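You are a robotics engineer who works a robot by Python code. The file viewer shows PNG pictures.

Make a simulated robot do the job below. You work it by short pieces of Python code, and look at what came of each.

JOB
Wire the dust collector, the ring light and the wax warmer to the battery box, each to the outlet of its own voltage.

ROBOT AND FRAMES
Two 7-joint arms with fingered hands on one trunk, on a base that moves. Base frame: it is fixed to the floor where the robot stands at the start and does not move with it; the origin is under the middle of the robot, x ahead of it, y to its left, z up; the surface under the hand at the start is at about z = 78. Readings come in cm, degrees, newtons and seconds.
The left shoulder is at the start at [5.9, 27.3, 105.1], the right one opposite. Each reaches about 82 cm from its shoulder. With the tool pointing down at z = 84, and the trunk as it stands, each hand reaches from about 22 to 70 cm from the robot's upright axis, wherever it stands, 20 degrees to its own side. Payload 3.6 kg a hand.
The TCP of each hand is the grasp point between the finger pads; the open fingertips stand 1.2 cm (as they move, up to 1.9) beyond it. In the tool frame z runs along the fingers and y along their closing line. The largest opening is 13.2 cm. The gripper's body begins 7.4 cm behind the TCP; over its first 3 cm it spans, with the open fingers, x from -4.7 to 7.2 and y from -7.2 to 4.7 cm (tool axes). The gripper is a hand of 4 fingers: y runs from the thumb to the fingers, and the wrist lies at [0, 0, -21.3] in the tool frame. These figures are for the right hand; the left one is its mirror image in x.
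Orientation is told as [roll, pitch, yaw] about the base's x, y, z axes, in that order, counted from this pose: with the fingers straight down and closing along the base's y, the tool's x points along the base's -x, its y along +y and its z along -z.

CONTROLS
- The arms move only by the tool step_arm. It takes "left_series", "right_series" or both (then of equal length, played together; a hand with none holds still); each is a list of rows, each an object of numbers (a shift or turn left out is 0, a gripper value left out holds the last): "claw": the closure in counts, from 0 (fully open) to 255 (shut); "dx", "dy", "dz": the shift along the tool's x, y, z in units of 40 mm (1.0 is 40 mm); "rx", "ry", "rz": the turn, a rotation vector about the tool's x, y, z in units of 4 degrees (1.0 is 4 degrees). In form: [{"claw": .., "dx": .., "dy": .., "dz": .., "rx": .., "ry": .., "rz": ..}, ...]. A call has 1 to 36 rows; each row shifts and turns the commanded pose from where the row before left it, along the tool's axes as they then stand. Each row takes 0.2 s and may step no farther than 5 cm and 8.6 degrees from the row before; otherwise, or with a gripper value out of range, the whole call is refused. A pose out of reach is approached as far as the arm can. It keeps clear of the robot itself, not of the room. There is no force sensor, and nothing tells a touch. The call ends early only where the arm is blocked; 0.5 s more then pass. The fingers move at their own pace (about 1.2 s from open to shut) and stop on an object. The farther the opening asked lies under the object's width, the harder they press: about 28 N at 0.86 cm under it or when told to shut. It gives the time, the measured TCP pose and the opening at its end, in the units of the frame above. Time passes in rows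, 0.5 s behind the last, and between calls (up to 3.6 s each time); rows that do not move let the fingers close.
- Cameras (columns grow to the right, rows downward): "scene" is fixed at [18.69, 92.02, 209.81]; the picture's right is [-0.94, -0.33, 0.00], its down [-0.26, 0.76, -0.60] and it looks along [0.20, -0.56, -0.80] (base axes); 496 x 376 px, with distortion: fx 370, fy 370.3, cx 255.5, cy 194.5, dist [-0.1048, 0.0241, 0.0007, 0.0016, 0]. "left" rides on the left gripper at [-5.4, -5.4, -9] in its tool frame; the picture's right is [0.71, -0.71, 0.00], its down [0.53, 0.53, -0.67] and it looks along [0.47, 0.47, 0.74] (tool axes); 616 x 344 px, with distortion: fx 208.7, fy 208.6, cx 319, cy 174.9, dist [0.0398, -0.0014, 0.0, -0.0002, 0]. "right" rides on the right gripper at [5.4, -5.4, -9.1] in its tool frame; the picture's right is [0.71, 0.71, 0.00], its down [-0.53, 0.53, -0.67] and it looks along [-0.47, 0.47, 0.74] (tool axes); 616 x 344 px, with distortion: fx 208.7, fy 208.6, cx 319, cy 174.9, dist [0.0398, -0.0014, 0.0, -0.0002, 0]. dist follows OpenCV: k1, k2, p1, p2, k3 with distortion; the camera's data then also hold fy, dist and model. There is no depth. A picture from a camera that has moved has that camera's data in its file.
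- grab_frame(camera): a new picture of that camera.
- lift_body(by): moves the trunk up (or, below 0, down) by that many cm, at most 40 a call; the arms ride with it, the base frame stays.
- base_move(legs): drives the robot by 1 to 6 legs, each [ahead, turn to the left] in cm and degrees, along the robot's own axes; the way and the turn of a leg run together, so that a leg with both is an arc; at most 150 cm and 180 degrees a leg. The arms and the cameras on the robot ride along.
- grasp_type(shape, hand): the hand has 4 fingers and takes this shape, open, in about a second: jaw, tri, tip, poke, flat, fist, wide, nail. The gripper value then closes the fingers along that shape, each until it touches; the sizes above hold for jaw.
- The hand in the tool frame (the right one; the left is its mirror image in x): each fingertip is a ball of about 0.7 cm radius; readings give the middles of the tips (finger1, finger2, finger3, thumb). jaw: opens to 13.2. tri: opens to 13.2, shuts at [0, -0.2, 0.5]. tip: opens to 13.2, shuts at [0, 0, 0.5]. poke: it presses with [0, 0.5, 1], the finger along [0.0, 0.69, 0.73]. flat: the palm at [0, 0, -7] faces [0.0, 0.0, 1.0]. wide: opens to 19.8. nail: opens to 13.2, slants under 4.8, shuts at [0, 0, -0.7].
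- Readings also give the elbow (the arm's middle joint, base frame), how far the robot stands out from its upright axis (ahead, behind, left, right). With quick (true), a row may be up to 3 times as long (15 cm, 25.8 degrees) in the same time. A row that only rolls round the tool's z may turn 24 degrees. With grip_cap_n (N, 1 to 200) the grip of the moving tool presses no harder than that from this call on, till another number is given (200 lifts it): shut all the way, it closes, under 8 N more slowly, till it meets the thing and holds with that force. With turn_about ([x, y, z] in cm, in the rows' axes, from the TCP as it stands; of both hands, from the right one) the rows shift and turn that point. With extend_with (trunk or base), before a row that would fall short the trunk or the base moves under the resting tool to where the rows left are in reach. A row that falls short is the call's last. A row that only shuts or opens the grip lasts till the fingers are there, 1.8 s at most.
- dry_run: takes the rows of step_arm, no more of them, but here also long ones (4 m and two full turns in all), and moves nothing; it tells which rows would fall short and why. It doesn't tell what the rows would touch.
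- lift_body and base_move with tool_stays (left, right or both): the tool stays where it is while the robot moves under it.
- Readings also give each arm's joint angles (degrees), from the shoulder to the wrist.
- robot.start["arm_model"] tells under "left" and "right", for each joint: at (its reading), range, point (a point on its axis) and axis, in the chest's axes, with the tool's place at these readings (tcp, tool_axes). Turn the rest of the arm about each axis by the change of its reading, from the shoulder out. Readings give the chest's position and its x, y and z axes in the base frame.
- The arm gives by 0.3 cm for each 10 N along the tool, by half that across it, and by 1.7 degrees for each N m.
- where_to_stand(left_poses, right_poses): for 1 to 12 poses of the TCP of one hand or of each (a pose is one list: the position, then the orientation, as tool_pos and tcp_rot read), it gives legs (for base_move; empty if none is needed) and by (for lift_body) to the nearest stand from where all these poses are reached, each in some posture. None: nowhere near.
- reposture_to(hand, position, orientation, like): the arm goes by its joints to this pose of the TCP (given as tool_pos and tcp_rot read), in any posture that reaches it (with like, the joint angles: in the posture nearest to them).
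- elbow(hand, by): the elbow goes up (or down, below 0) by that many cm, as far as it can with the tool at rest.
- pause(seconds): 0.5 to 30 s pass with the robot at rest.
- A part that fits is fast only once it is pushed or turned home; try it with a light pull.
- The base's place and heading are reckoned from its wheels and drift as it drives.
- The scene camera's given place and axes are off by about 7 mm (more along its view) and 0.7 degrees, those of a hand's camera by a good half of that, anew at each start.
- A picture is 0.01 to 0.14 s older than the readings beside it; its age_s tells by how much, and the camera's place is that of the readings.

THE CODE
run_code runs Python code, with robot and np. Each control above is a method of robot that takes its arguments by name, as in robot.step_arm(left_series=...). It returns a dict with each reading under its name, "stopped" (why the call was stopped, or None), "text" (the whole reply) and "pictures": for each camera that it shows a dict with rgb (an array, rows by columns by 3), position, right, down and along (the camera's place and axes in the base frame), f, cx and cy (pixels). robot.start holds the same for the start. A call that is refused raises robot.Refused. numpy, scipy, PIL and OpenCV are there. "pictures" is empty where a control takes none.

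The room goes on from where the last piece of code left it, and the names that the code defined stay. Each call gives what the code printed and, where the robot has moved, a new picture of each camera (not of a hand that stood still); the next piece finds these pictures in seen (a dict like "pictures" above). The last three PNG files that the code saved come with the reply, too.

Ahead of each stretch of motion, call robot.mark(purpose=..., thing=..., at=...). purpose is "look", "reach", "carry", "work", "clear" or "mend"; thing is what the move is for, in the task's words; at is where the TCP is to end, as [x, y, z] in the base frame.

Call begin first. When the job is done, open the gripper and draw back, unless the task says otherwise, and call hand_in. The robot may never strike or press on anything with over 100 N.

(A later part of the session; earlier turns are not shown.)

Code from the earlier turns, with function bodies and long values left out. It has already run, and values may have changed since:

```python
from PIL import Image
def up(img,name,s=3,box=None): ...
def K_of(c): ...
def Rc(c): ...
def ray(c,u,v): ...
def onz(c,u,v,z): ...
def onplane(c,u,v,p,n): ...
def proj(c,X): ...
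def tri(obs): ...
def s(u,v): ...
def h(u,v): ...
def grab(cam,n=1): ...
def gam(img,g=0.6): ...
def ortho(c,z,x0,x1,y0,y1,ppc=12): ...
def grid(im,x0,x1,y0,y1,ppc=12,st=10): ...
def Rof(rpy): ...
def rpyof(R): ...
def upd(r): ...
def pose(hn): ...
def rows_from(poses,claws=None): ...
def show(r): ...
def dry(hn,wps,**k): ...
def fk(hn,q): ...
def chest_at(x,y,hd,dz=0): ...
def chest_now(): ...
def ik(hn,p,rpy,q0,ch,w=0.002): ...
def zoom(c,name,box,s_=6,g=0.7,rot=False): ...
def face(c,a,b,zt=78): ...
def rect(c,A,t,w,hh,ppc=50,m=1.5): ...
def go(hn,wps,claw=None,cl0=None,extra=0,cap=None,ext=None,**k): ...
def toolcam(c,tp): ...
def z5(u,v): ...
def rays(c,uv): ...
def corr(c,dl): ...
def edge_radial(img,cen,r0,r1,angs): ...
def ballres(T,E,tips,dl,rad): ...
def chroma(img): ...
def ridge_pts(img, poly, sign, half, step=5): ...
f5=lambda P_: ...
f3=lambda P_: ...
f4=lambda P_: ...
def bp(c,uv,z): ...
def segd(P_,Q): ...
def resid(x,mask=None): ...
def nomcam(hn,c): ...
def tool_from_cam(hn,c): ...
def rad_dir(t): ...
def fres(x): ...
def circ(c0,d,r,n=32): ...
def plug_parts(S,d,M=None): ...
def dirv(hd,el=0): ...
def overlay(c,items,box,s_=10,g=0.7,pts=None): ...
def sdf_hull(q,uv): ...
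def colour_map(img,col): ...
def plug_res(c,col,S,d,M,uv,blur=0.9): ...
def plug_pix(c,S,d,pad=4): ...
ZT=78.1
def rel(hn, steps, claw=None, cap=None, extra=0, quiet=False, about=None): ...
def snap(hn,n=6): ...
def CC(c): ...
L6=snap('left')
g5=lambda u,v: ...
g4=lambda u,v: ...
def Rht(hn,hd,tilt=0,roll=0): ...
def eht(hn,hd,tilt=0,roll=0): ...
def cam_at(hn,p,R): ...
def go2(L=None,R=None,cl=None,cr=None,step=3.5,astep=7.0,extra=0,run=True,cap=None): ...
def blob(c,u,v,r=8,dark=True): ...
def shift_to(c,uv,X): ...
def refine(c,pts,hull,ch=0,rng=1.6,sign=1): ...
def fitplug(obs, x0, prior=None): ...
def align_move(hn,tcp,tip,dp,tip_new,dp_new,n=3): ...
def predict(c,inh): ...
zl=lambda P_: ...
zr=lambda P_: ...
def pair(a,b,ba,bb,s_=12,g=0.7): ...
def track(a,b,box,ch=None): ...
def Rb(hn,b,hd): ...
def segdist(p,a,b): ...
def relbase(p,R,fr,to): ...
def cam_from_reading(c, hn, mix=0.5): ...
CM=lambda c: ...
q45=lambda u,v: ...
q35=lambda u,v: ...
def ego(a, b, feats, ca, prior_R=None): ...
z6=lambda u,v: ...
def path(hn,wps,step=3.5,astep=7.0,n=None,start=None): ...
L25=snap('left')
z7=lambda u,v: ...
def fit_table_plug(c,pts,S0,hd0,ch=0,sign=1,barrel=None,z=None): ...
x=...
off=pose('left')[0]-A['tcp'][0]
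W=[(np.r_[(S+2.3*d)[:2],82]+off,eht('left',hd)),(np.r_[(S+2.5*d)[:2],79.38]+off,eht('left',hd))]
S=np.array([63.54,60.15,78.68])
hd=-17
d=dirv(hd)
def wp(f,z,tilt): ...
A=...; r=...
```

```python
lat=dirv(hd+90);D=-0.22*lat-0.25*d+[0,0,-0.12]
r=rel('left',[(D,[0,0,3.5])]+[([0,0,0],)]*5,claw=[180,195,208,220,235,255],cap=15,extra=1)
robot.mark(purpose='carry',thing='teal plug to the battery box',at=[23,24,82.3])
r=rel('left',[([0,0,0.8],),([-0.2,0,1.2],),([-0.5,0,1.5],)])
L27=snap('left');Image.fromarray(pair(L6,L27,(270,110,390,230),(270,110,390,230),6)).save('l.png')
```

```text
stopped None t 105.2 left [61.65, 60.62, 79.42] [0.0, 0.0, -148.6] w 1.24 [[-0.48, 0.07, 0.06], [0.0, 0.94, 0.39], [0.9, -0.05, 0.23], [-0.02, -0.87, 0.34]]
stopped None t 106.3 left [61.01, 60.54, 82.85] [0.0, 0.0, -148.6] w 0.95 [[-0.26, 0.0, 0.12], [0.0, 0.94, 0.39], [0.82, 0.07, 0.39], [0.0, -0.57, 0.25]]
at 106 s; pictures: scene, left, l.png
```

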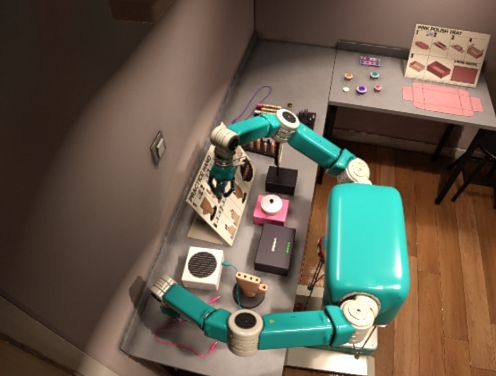

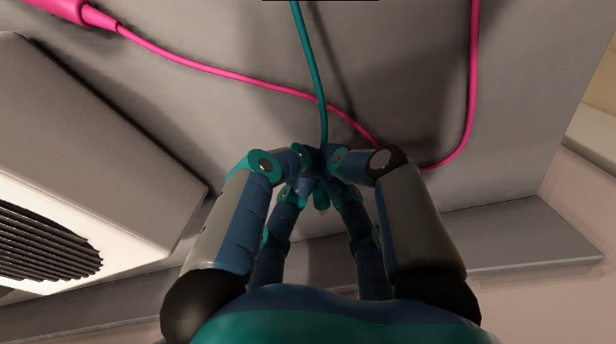

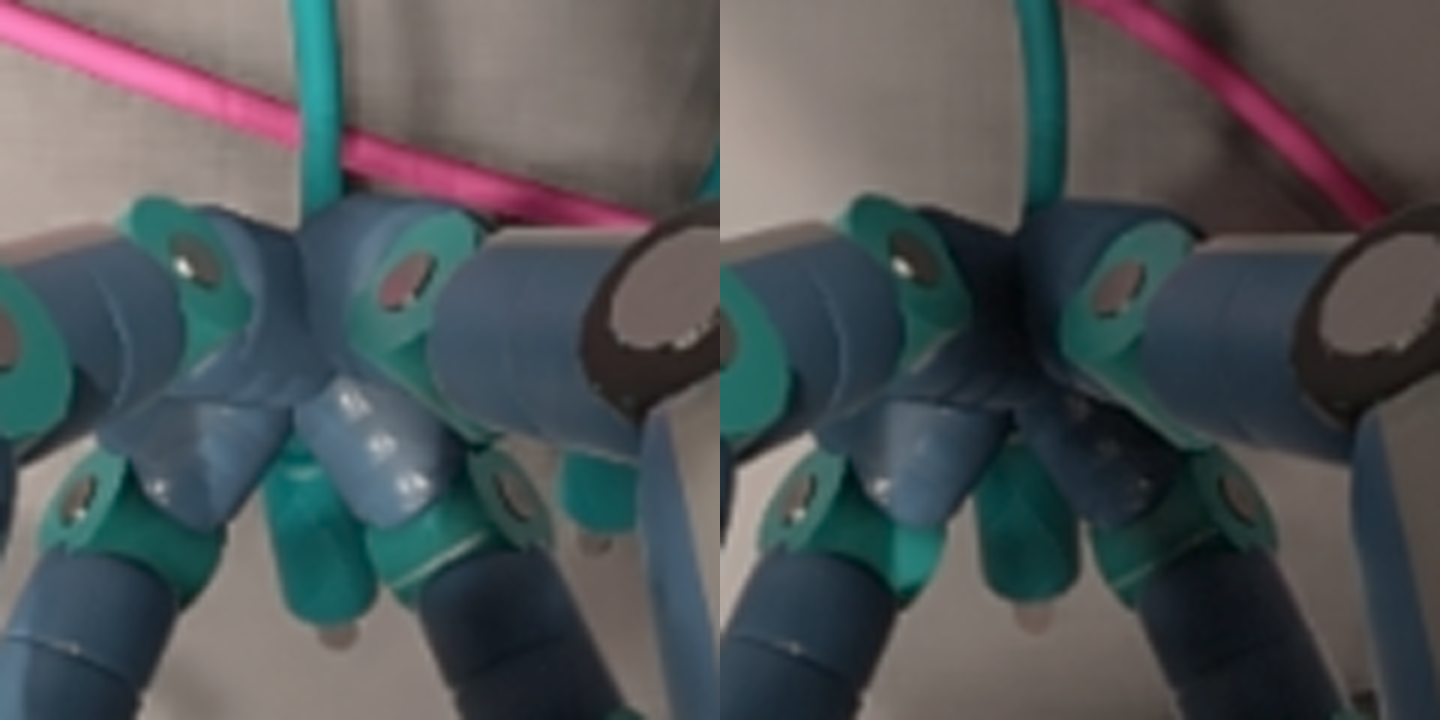

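```python
r=go2(L=[([57,60.3,92],eht('left',0)),([49,59,106],eht('left',25))])
r=upd(robot.base_move(legs=[[-5,0],[0,-30],[-10,0]]));show(r);print(r['robot x, y, heading'])
```

```text
stopped None t 110.6
left [48.88, 58.97, 105.8] [0.0, 0.1, -109.8] w 0.75 q [128.9, 63.2, -102.2, 80.5, 124.7, -95.3, 8.1] el [22.48, 70.45, 123.1]
right [57.24, 24.3, 108.48] [14.0, -3.8, 4.5] w 1.41 q [113.4, 44.6, -64.9, 72.9, 111.0, -97.7, -24.5] el [44.56, -4.65, 117.47]
stopped None t 114.4
left [47.23, 35.84, 105.73] [-0.1, 0.0, -140.5] w 0.75 q [128.7, 63.2, -102.1, 80.5, 124.6, -95.3, 8.0] el [30.22, 59.18, 122.83]
right [36.65, 1.8, 108.51] [14.0, -3.8, -25.9] w 1.42 q [113.3, 44.8, -64.8, 73.1, 111.0, -97.7, -24.5] el [11.09, -16.89, 117.68]
[-8.82, 27.26, -19.0]
at 114 s; pictures: scene, right, left
```

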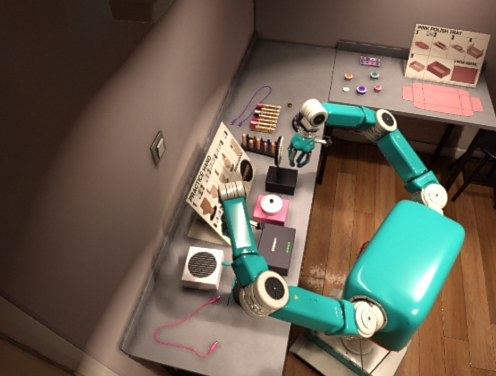

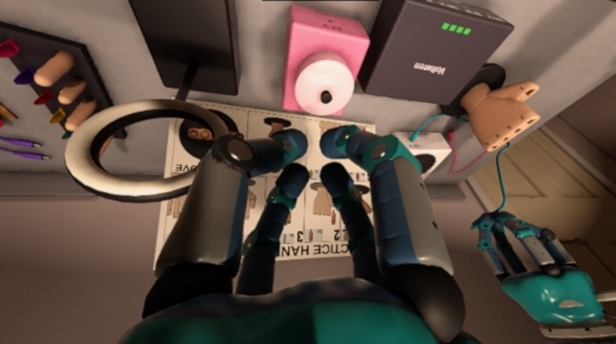

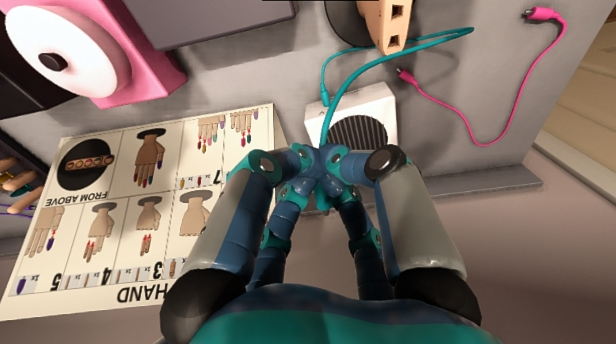

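```python
L28=snap('left');R28=snap('right');S2=grab('scene',6)
zoom(S2,'s.png',(140,150,340,376),5);zoom(R28,'r.png',(280,0,560,160),5);zoom(L28,'l.png',(0,0,616,344),2.4)
print(L28['tcp'][0],L28['read'][0],R28['tcp'][0],R28['read'][0])
```

```text
[ 47.17  35.88 105.83] [ 47.23  35.84 105.73] [ 36.75   1.81 108.68] [ 36.65   1.8  108.51]
at 116 s; pictures: s.png, r.png, l.png
```

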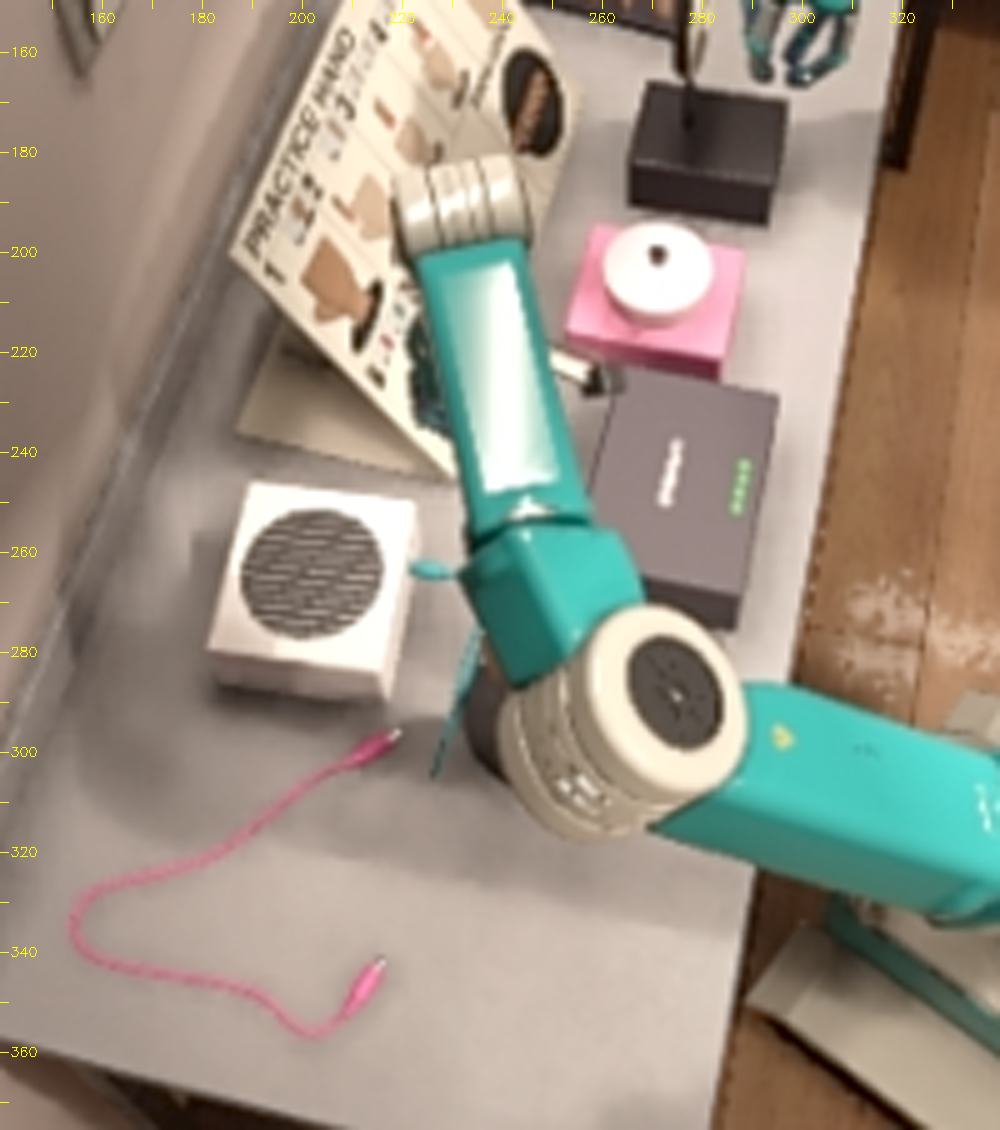

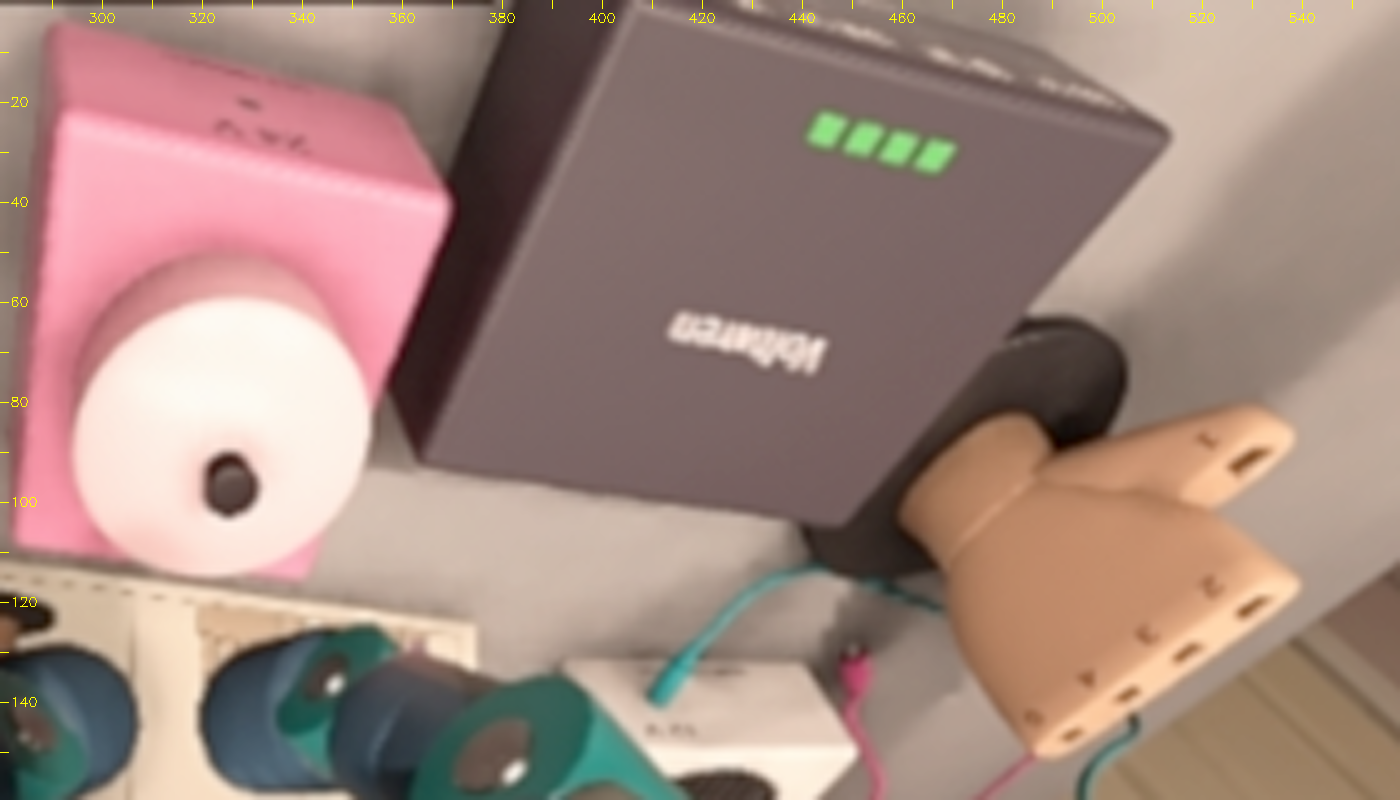

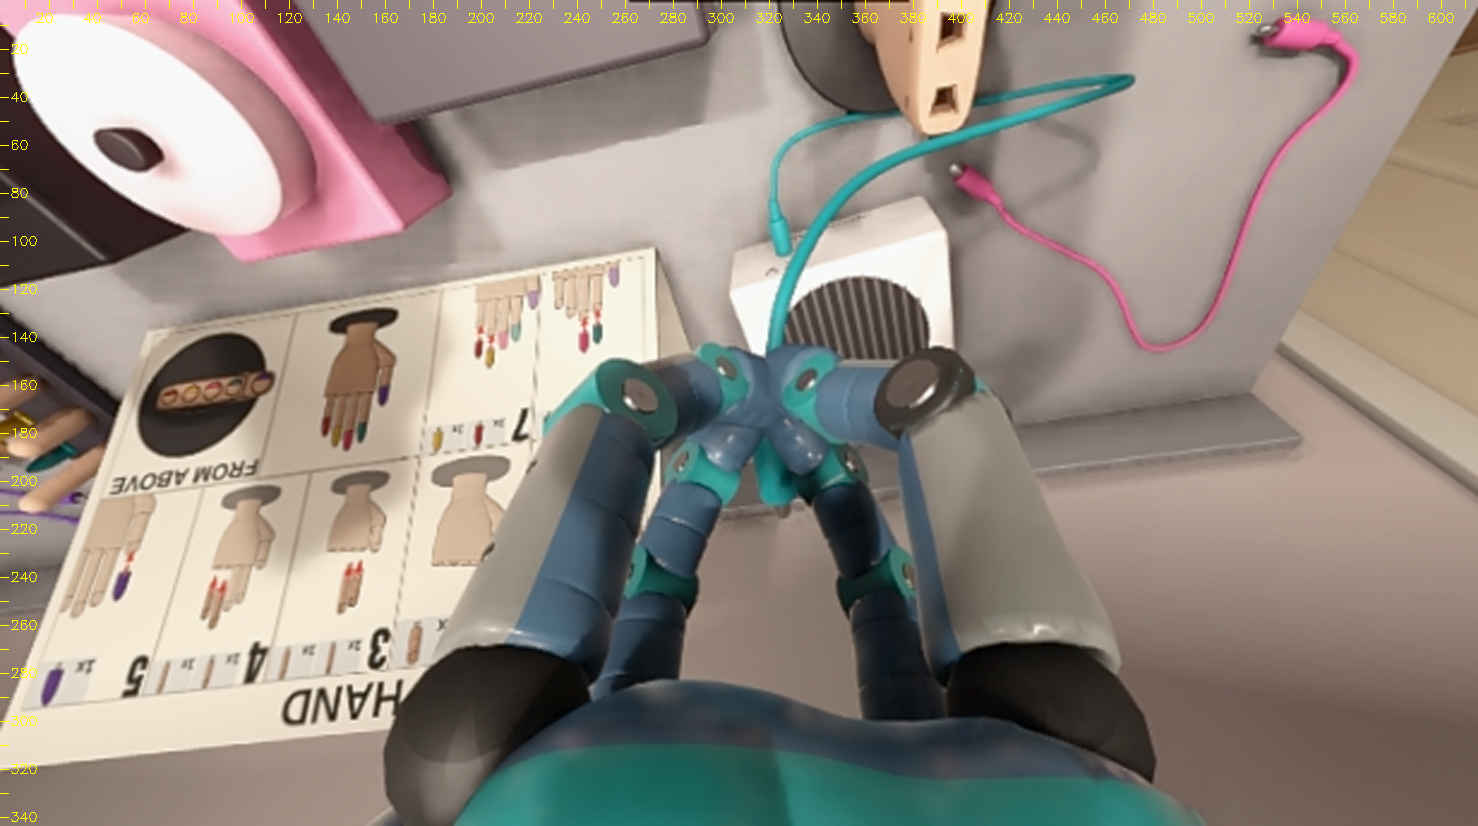

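```python
r=go2(L=[([45,27,114],eht('left',0,12)),([39,23,116],eht('left',4,20))],R=[([28,6,101],eht('right',38,28)),([24.5,14.5,91.5],eht('right',48,45))],cr=235)
L29=snap('left');R29=snap('right',10)
zoom(R29,'r.png',(260,10,460,140),7,0.6)
```

```text
stopped None t 120.6
left [39.01, 22.93, 115.93] [14.4, 14.2, -129.2] w 0.75 q [146.8, 46.0, -100.2, 79.9, 121.9, -94.7, 35.7] el [24.2, 49.84, 130.02]
right [24.51, 14.44, 91.23] [35.1, -30.2, -6.8] w 0.96 q [85.3, 54.1, -64.1, 137.6, 67.3, -56.4, -2.8] el [7.63, -24.89, 105.16]
at 121 s; pictures: scene, right, left, r.png
```

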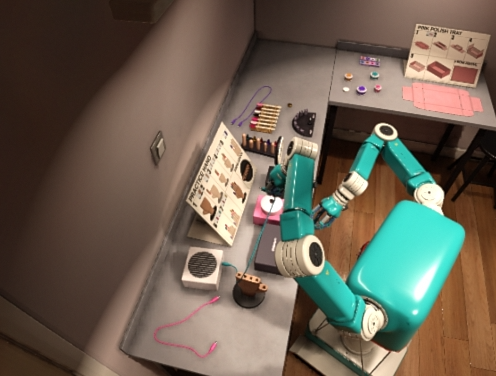

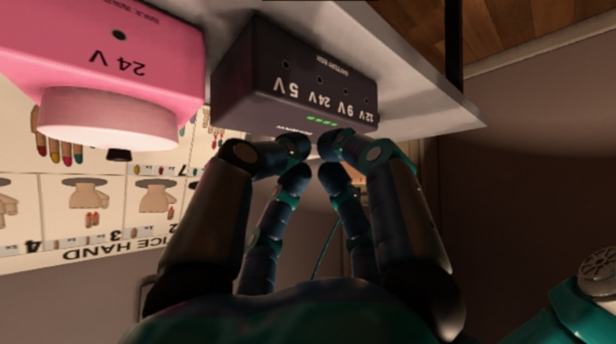

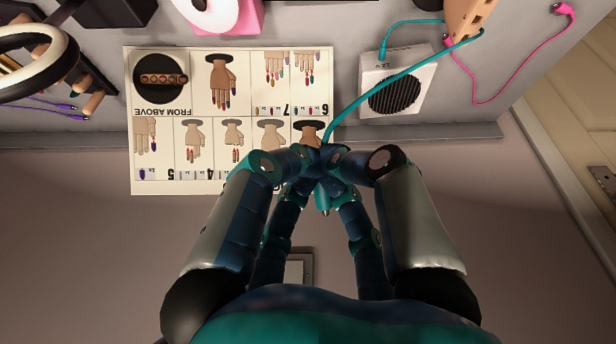

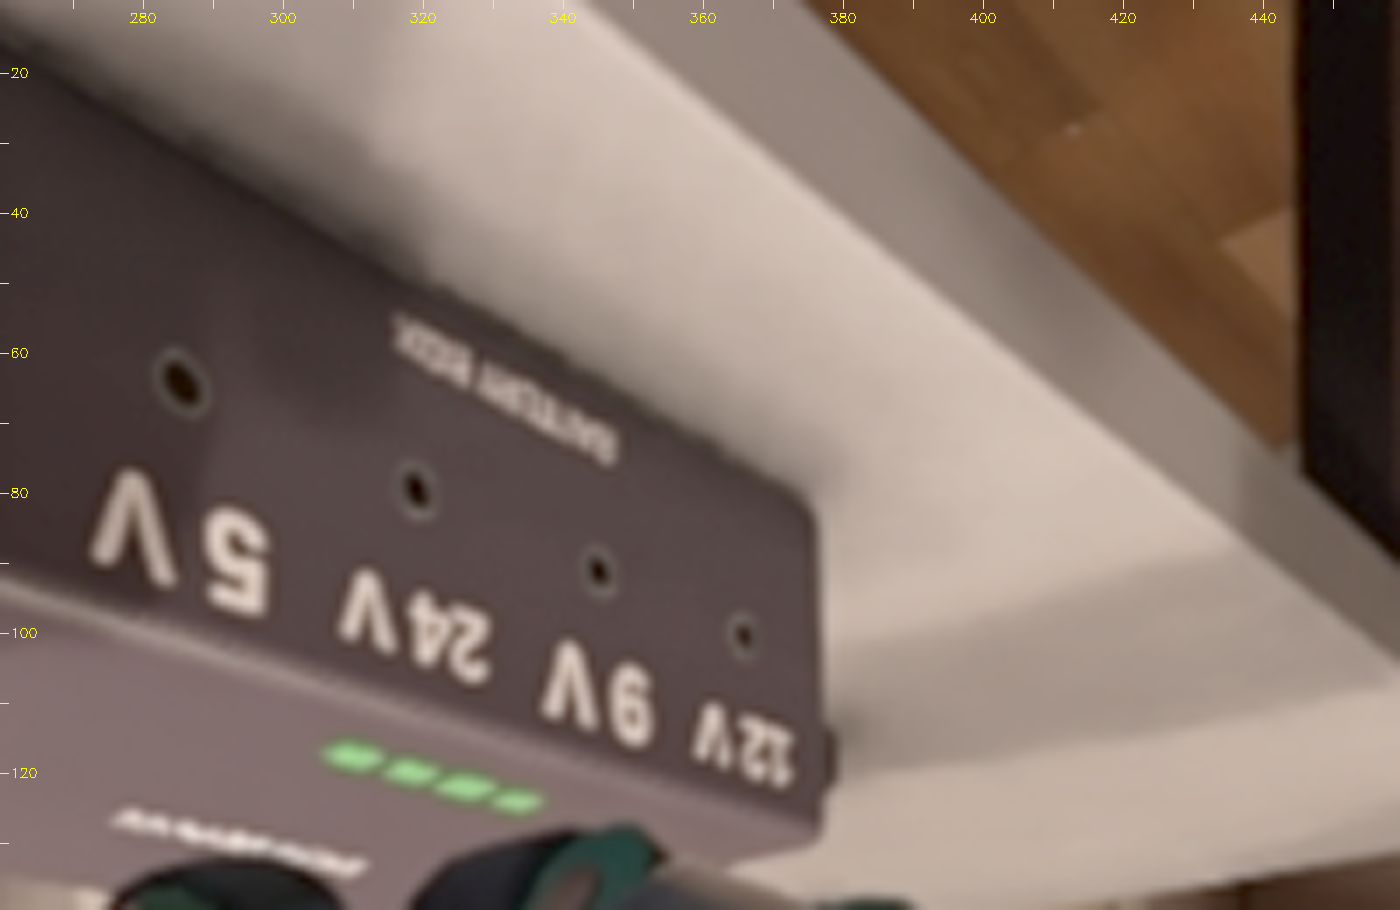

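```python
S3=grab('scene',8);zoom(S3,'s.png',(205,200,300,320),10);zoom(L29,'l.png',(360,0,520,100),9)
B=CM(R29);zz=lambda u,v:(260+u/7-.5,10+v/7-.5)
outs=[blob(R29,*zz(*p),r=rr) for p,rr in[((742,633),2.9),((598,571),3.2),((416,490),3.6),((181,382),4.5)]]
print(outs)
for z in(81.5,): 
    O=[onz(B,o[0],o[1],z) for o in outs];print(O,np.degrees(np.arctan2(O[3][0]-O[0][0],O[0][1]-O[3][1])),np.linalg.norm(O[0]-O[3])/3)
print('bottom',onz(B,*zz(100,95),78.3),onz(B,*zz(790,490),78.3),'edge',onz(B,*zz(640,40),78.1),onz(B,*zz(1380,665),78.1))
print('top edge',[onplane(B,*zz(*p),O[0],dirv(7)) for p in[(20,585),(400,700),(810,832)]])
sw=blob(R29,118.5,34.5,10);SW=onz(B,sw[0],sw[1],81.5);print('wax',sw,SW)
```

```text
[(np.float64(365.7871621621622), np.float64(100.39076576576576), np.float64(1.9348979778063977)), (np.float64(345.05347091932464), np.float64(91.09193245778611), np.float64(2.5422837077898546)), (np.float64(318.9997518610421), np.float64(79.53833746898262), np.float64(3.442418239818536)), (np.float64(285.44271272114577), np.float64(64.3732097725358), np.float64(4.749446691419579))]
[array([29.92, 29.8 , 81.5 ]), array([30.33, 25.78, 81.5 ]), array([30.78, 21.76, 81.5 ]), array([31.22, 17.74, 81.5 ])] 6.135252543245857 4.045443578749916
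bottom [31.41 16.62 78.3 ] [29.73 31.25 78.3 ] edge [26.12 20.67 78.1 ] [23.4  50.17 78.1 ]
top edge [array([31.66, 15.64, 84.69]), array([30.94, 21.55, 84.65]), array([29.68, 31.8 , 84.79])]
wax (np.float64(118.3725719634917), np.float64(34.64849052188158), np.float64(10.721065785507683)) [37.43  7.58 81.5 ]
at 123 s; pictures: s.png, l.png
```

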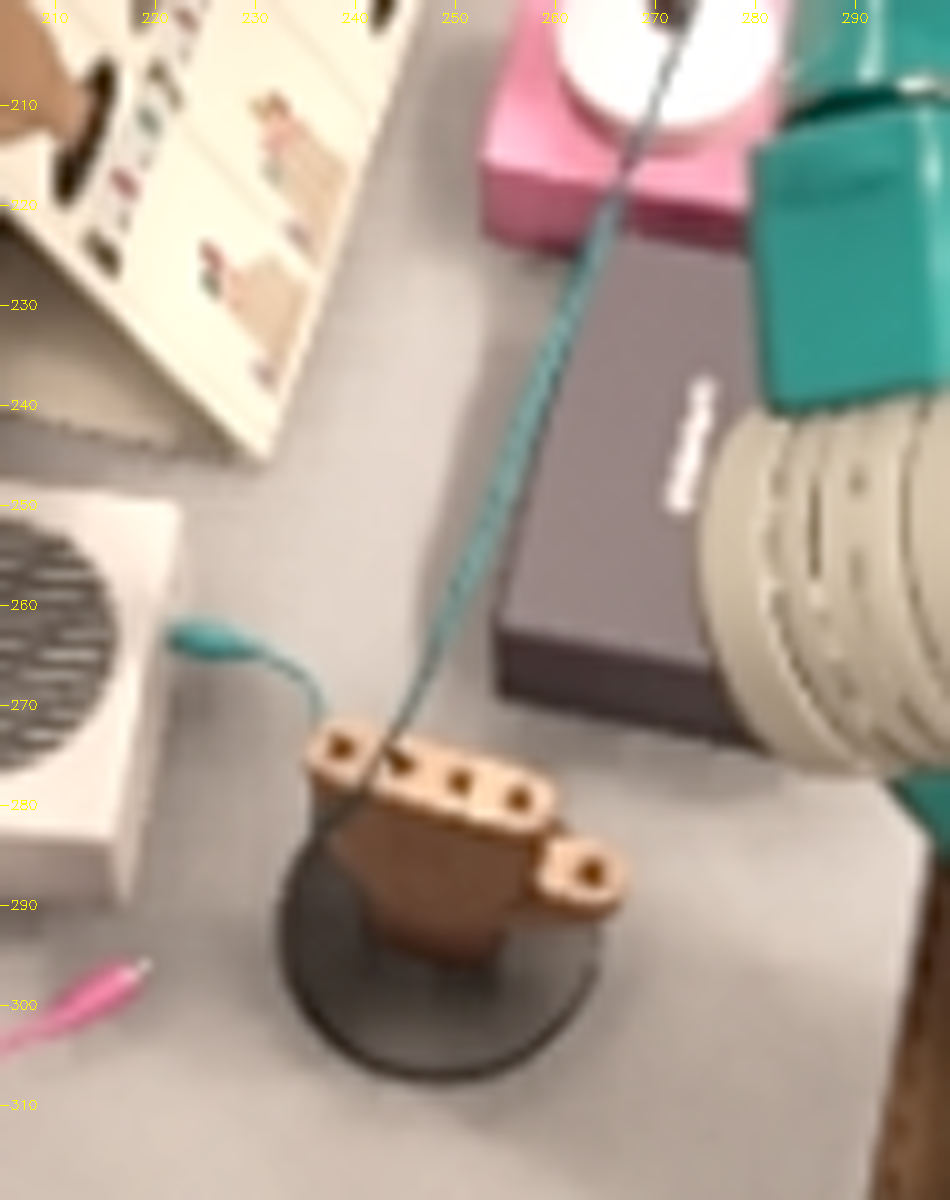

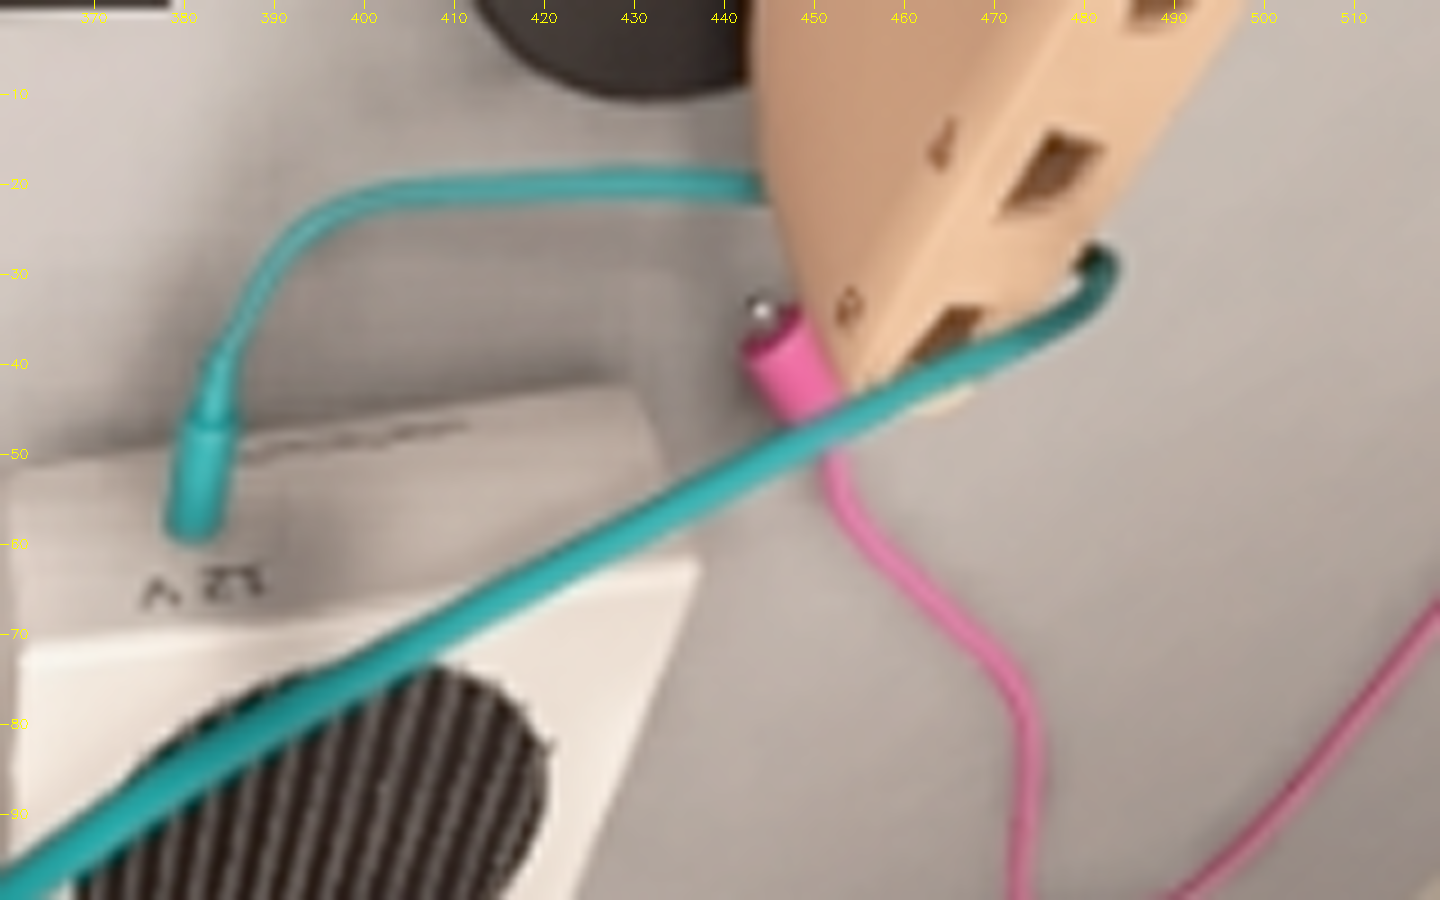

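```python
A=CM(L29)
# align the scene camera with present odometry by the teal plug, pink tip and hole 5
l9=lambda u,v:(360+u/9-.5,v/9-.5);s10=lambda u,v:(205+u/10-.5,200+v/10-.5)
hole5=onz(A,*l9(945,340),92.3);pk=onz(A,*l9(762,310),78.68);sh=onz(A,*l9(212,425),81.5);print(hole5,pk,sh)
es=[shift_to(S3,uv,X)[1] for uv,X in[(s10(341,748),hole5),(s10(145,966),pk),(s10(238,645),sh)]];print(es)
SC=dict(S3);SC['position']=S3['position']+np.mean(es,0)
sp=np.array([s10(*p) for p in[(680,20),(610,220),(520,450),(450,620),(400,730),(365,790),(335,830),(315,860)]])
spd=np.vstack([np.linspace(a,b,30) for a,b in zip(sp[:-1],sp[1:])])
for uv in[(330,130),(345,108)]+[l9(*p) for p in[(20,880),(400,650),(750,470),(950,370),(1080,305),(1105,265)]]:
    o=[tri([(A,*uv),(SC,*q)]) for q in spd];i=np.argmin([k[1][0] for k in o]);print(np.round(uv),o[i],i)
print([onz(A,*l9(*p),81) for p in[(230,350),(290,235),(400,192),(750,185)]])
print('plate end',[onz(A,*l9(*p),92.3) for p in[(860,390),(940,410),(1050,175)]])
```

```text
[43.9  42.77 92.3 ] [50.49 48.02 78.68] [51.8  36.22 81.5 ]
[array([ 2.08, -0.66,  0.68]), array([ 2.23, -0.46,  0.65]), array([ 2.65, -0.1 ,  0.67])]
[330 130] (array([ 38.89,  23.85, 112.87]), [0.25, 0.25]) 0
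[345 108] (array([ 39.03,  24.8 , 110.99]), [0.04, 0.04]) 7
[362.  97.] (array([ 39.14,  26.06, 109.81]), [0.01, 0.01]) 14
[404.  72.] (array([ 39.71,  30.16, 105.91]), [0.0, 0.0]) 37
[443.  52.] (array([ 40.45,  35.1 , 101.64]), [0.01, 0.01]) 61
[465.  41.] (array([41.12, 38.84, 98.34]), [0.01, 0.01]) 84
[480.  33.] (array([41.82, 42.01, 95.43]), [0.01, 0.01]) 112
[482.  29.] (array([42.74, 44.14, 92.53]), [0.0, 0.0]) 147
[array([50.6 , 36.24, 81.  ]), array([48.49, 36.65, 81.  ]), array([47.66, 38.46, 81.  ]), array([47.22, 45.04, 81.  ])]
plate end [array([44.62, 42.  , 92.3 ]), array([44.85, 43.4 , 92.3 ]), array([41.82, 42.7 , 92.3 ])]
at 123 s; pictures: none, as the robot has not moved
```

```python
r=go2(L=[([47,26,114.5],eht('left',5,22)),([54,26,114],eht('left',5,26)),([52,18,113.5],eht('left',5,32))])
L30=snap('left');zoom(grab('scene',6),'s.png',(205,200,300,320),8)
```

```text
stopped None t 127.8
left [52.09, 18.16, 113.68] [24.1, 21.8, -125.1] w 0.75 q [136.6, 32.2, -104.2, 55.4, 107.3, -86.7, 24.6] el [27.33, 42.29, 125.78]
right [24.6, 14.33, 91.36] [35.3, -30.0, -6.6] w 0.96 q [85.1, 54.1, -64.2, 137.5, 67.2, -56.3, -2.9] el [7.6, -24.58, 105.23]
at 128 s; pictures: scene, left, s.png
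```

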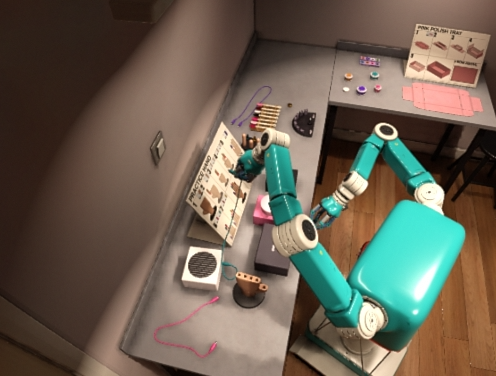

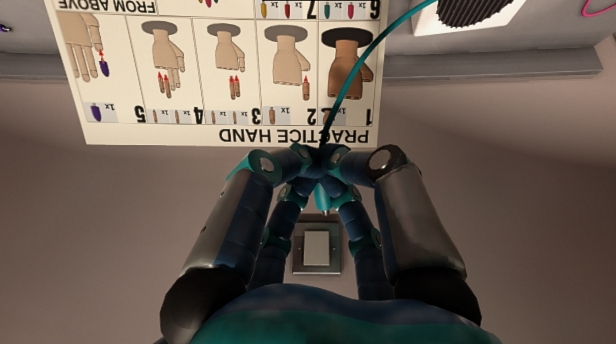

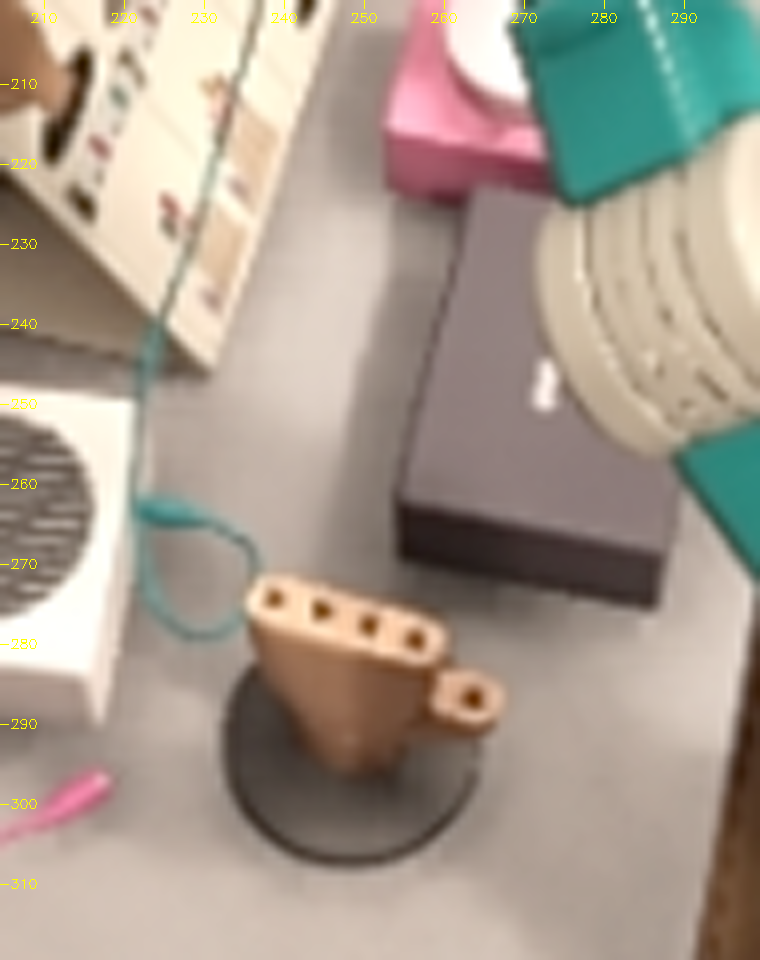

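```python
robot.mark(purpose='carry',thing='teal plug to the 12 V outlet',at=[22.7,28.8,82.25])
r=go2(L=[([45,9.5,111],eht('left',4,28)),([34,12,107],eht('left',2,18)),([24.5,25,102],eht('left',0,6)),([22.3,32,91],eht('left',2,0)),([22.6,29.6,84.5],eht('left',3.5,0)),([22.7,28.8,82.25],eht('left',3.5,0))])
L31=snap('left');R31=snap('right');zoom(grab('scene',6),'s.png',(205,200,330,320),7)
Image.fromarray(pair(L31,R31,(300,185,350,250),(350,65,415,130),13,0.55)).save('l.png')
```

```text
stopped None t 132.4
left [22.36, 28.98, 82.37] [-0.3, 0.0, -131.6] w 0.75 q [121.9, 46.9, -107.6, 135.9, 100.1, -54.6, 81.5] el [32.87, 50.54, 120.1]
right [24.59, 14.33, 91.32] [35.0, -30.1, -6.7] w 0.96 q [85.0, 54.1, -64.3, 137.5, 67.0, -56.3, -2.8] el [7.24, -24.8, 104.86]
at 133 s; pictures: scene, left, s.png, l.png
```

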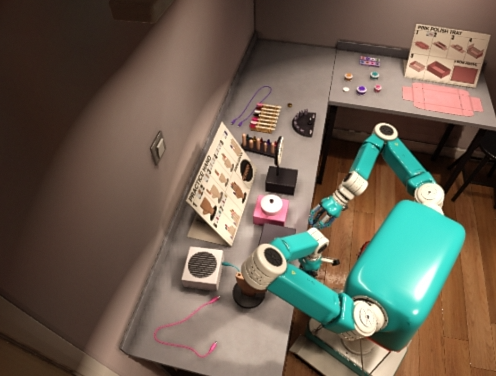

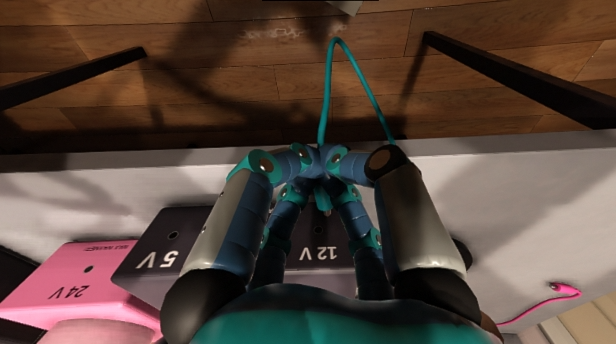

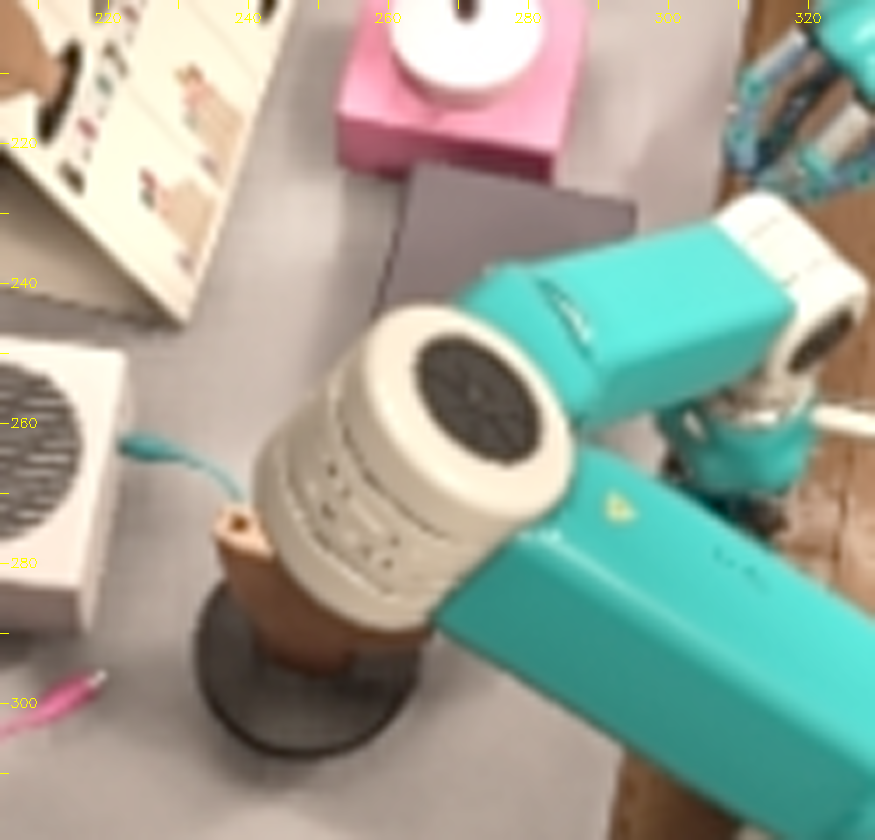

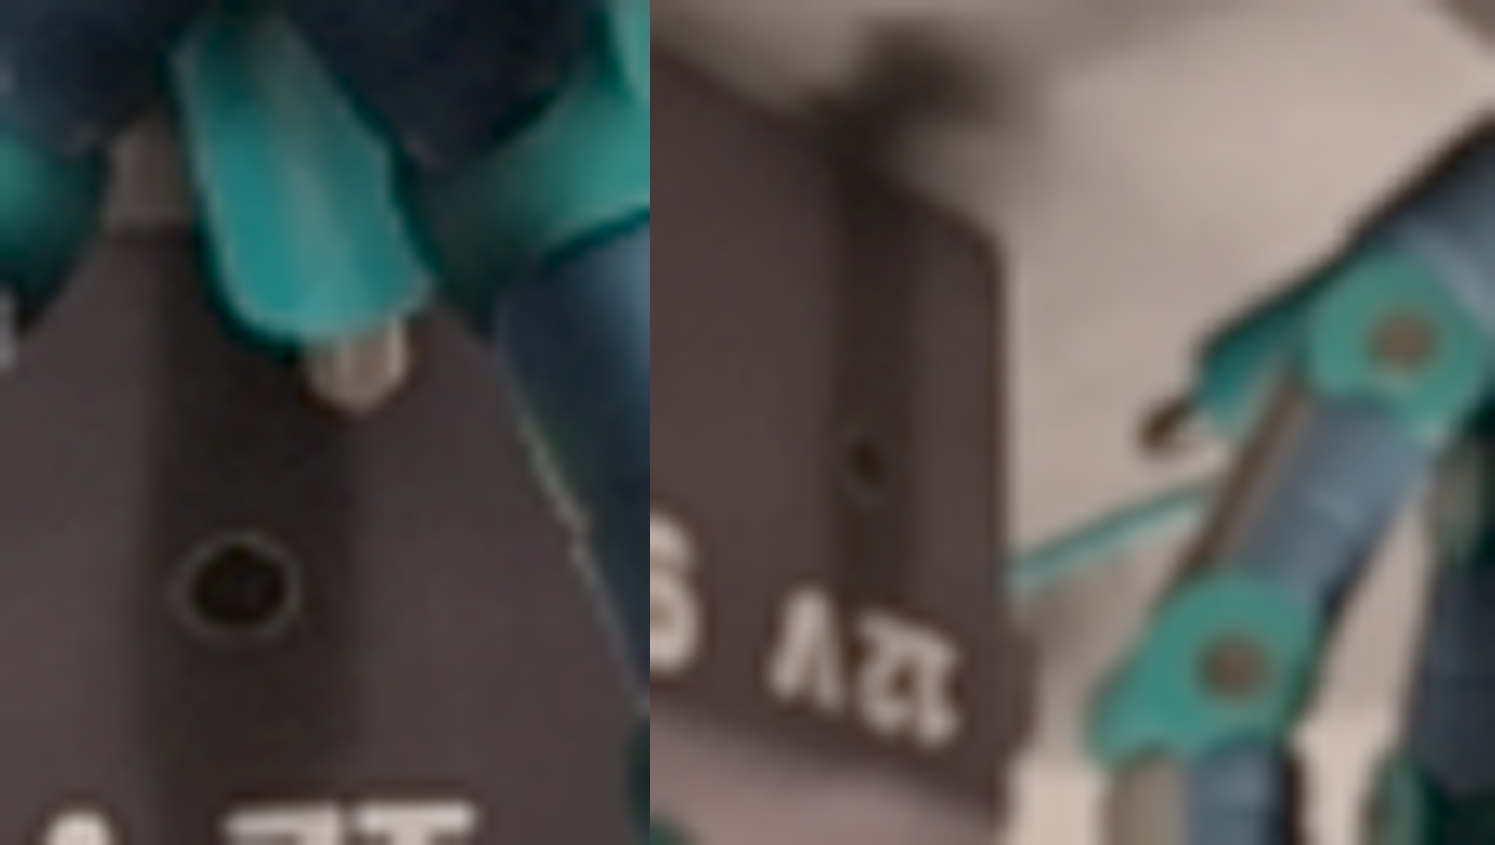

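```python
def zf(box,s_,xo=0): return lambda P_:[(box[0]+(u-xo)/s_-.5,box[1]+v/s_-.5) for u,v in P_]
def stereo_fit(cl,cr,sl,sr,bl,br,pl,pr_,x0,zs=81.5,chl=(0,1),chr=(0,1),pri=None):
    print('plain triangulation',tri([(cl,*sl),(cr,*sr)]))
    SK=onz(cl,*sl,zs);cr,e=shift_to(cr,sr,SK);print('socket',SK,'other cam shift',e)
    x=np.array(x0,float);bl=np.array(bl);br=np.array(br)
    for it in range(3):
        obs=[(cl,0,bl,.4),(cr,0,br,.4),(cl,2,pl,.6),(cr,2,pr_,.6)]
        x,sd,fu=fitplug([o for o in obs if len(o[2])],x,pri)
        if it<2:
            pr=plug_parts(x[:3],dirv(x[3],x[4]))
            if chl: bl=refine(cl,bl,proj(cl,pr[0]),chl[0],1.0,chl[1])
            if chr: br=refine(cr,br,proj(cr,pr[0]),chr[0],1.0,chr[1])
    print(x,sd,np.round(fu,1));p,R=cl['tcp'];inh=(R.T@(x[:3]-p),R.T@dirv(x[3],x[4]));print('in hand',inh)
    return SK,x,inh,cr
A=CM(L31);B=CM(R31)
zl=zf((300,185),13);zr=zf((350,65),13,650)
SK,x,inh,B2=stereo_fit(A,B,zl([(238,587)])[0],zr([(866,458)])[0],
  zl([(182,100),(195,180),(212,260),(245,322),(290,340),(340,337),(390,318),(425,280)]),zr([(1215,345),(1260,315),(1320,278),(1197,380),(1208,410),(1235,435)]),
  zl([(308,365),(325,398),(358,412),(392,395),(410,350)]),zr([(1140,432),(1150,452),(1170,458),(1160,408),(1205,440)]),[24.1,29,81.5,14,3],chl=([0,1,0],-1))
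nd=dirv(6.1);lt=dirv(96.1);dp=dirv(x[3],x[4]);t=x[:3]+3.1*dp-SK;print('tip along,left,up',t@nd,t@lt,t[2])
Image.fromarray(np.hstack([overlay(A,[(x[:3],dp)],(300,175,350,240),13,0.55,pts=[circ(SK,nd,.36)]),overlay(B2,[(x[:3],dp)],(355,65,420,130),13,0.55,pts=[circ(SK,nd,.36)])])).save('l.png')
print('left cam bottom edge',[onz(A,*p,78.3) for p in[(170,207.5),(205,206),(310,202.5)]],[onz(A,*blob(L31,173.5,235,6)[:2],81.5)])
```

```text
plain triangulation (array([29.66, 29.32, 81.55]), [0.07, 0.07])
socket [29.6  29.31 81.5 ] other cam shift [-0.09 -0.   -0.11]
[23.97 29.07 81.59 14.91  5.36] [0.03 0.04 0.07 1.1  1.8 ] [-0.7  0.5  0.6  0.6 -0.5 -0.7  4.3  0.4 -0.3  0.3  0.7  0.7 -0.6  1.5  0.2 -0.4 -0.1 -0.8  0.2 -0.7 -0.7 -0.1 -1.4 -0. ]
in hand (array([1.1 , 1.09, 0.73]), array([ 0.83,  0.55, -0.1 ]))
tip along,left,up -2.5750745559610513 0.8254078414042313 0.383816494918932
left cam bottom edge [array([31.32, 15.49, 78.3 ]), array([30.96, 18.73, 78.3 ]), array([29.97, 28.6 , 78.3 ])] [array([30.88, 17.47, 81.5 ])]
at 133 s; pictures: l.png
```

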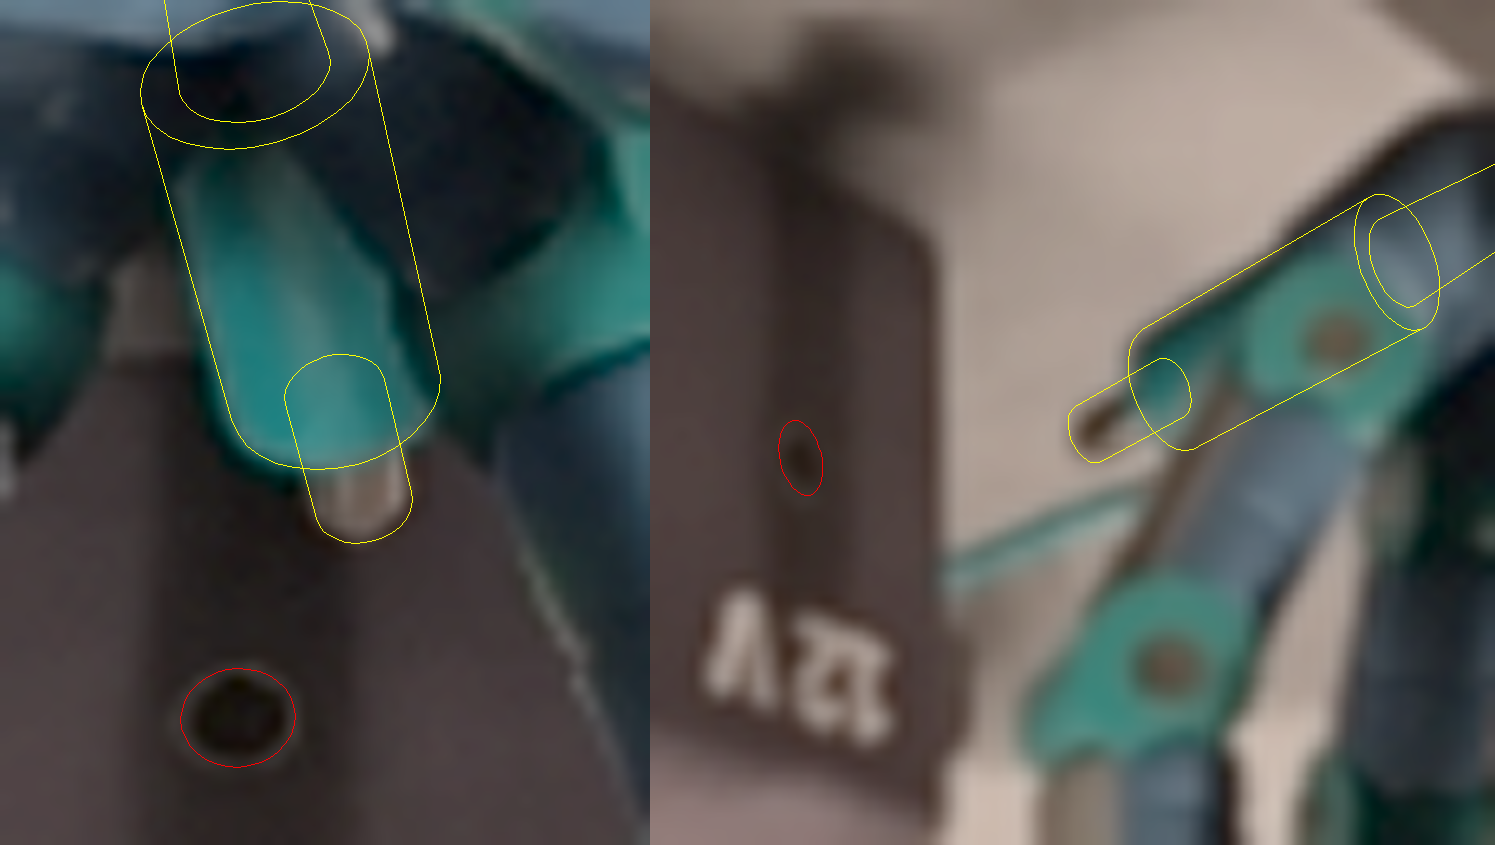

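```python
robot.mark(purpose='work',thing='teal plug into the 12 V outlet',at=[25.9,28.9,82.2])
tip=x[:3]+3.1*dp
r=rel('left',align_move('left',A['tcp'][0],tip,dp,SK-0.25*nd+0.02*lt,dirv(x[3]-2,x[4]-1),3))
L32=snap('left');R32=snap('right')
Image.fromarray(pair(L32,R32,(305,185,345,235),(352,75,397,125),18,0.5)).save('l.png')
print(CM(L32)['tcp'][0]-A['tcp'][0],'plug in hand',track(L31,L32,(314,200,336,218)),'label in right',track(R31,R32,(335,100,356,118)))
```

```text
move [ 2.38 -0.4  -0.3 ] [-0.08  1.01 -1.99]
stopped None t 133.9 left [24.81, 28.41, 82.01] [-0.8, -0.8, -133.5] w 0.75 [[-0.26, 0.0, 0.12], [0.0, 0.9, 0.53], [0.71, 0.02, 0.42], [0.04, -0.64, 0.29]]
[ 2.4  -0.54 -0.24] plug in hand (array([-0.47, -0.92]), 0.2) label in right (array([ 0.05, -0.02]), 0.04)
at 134 s; pictures: scene, left, l.png
```

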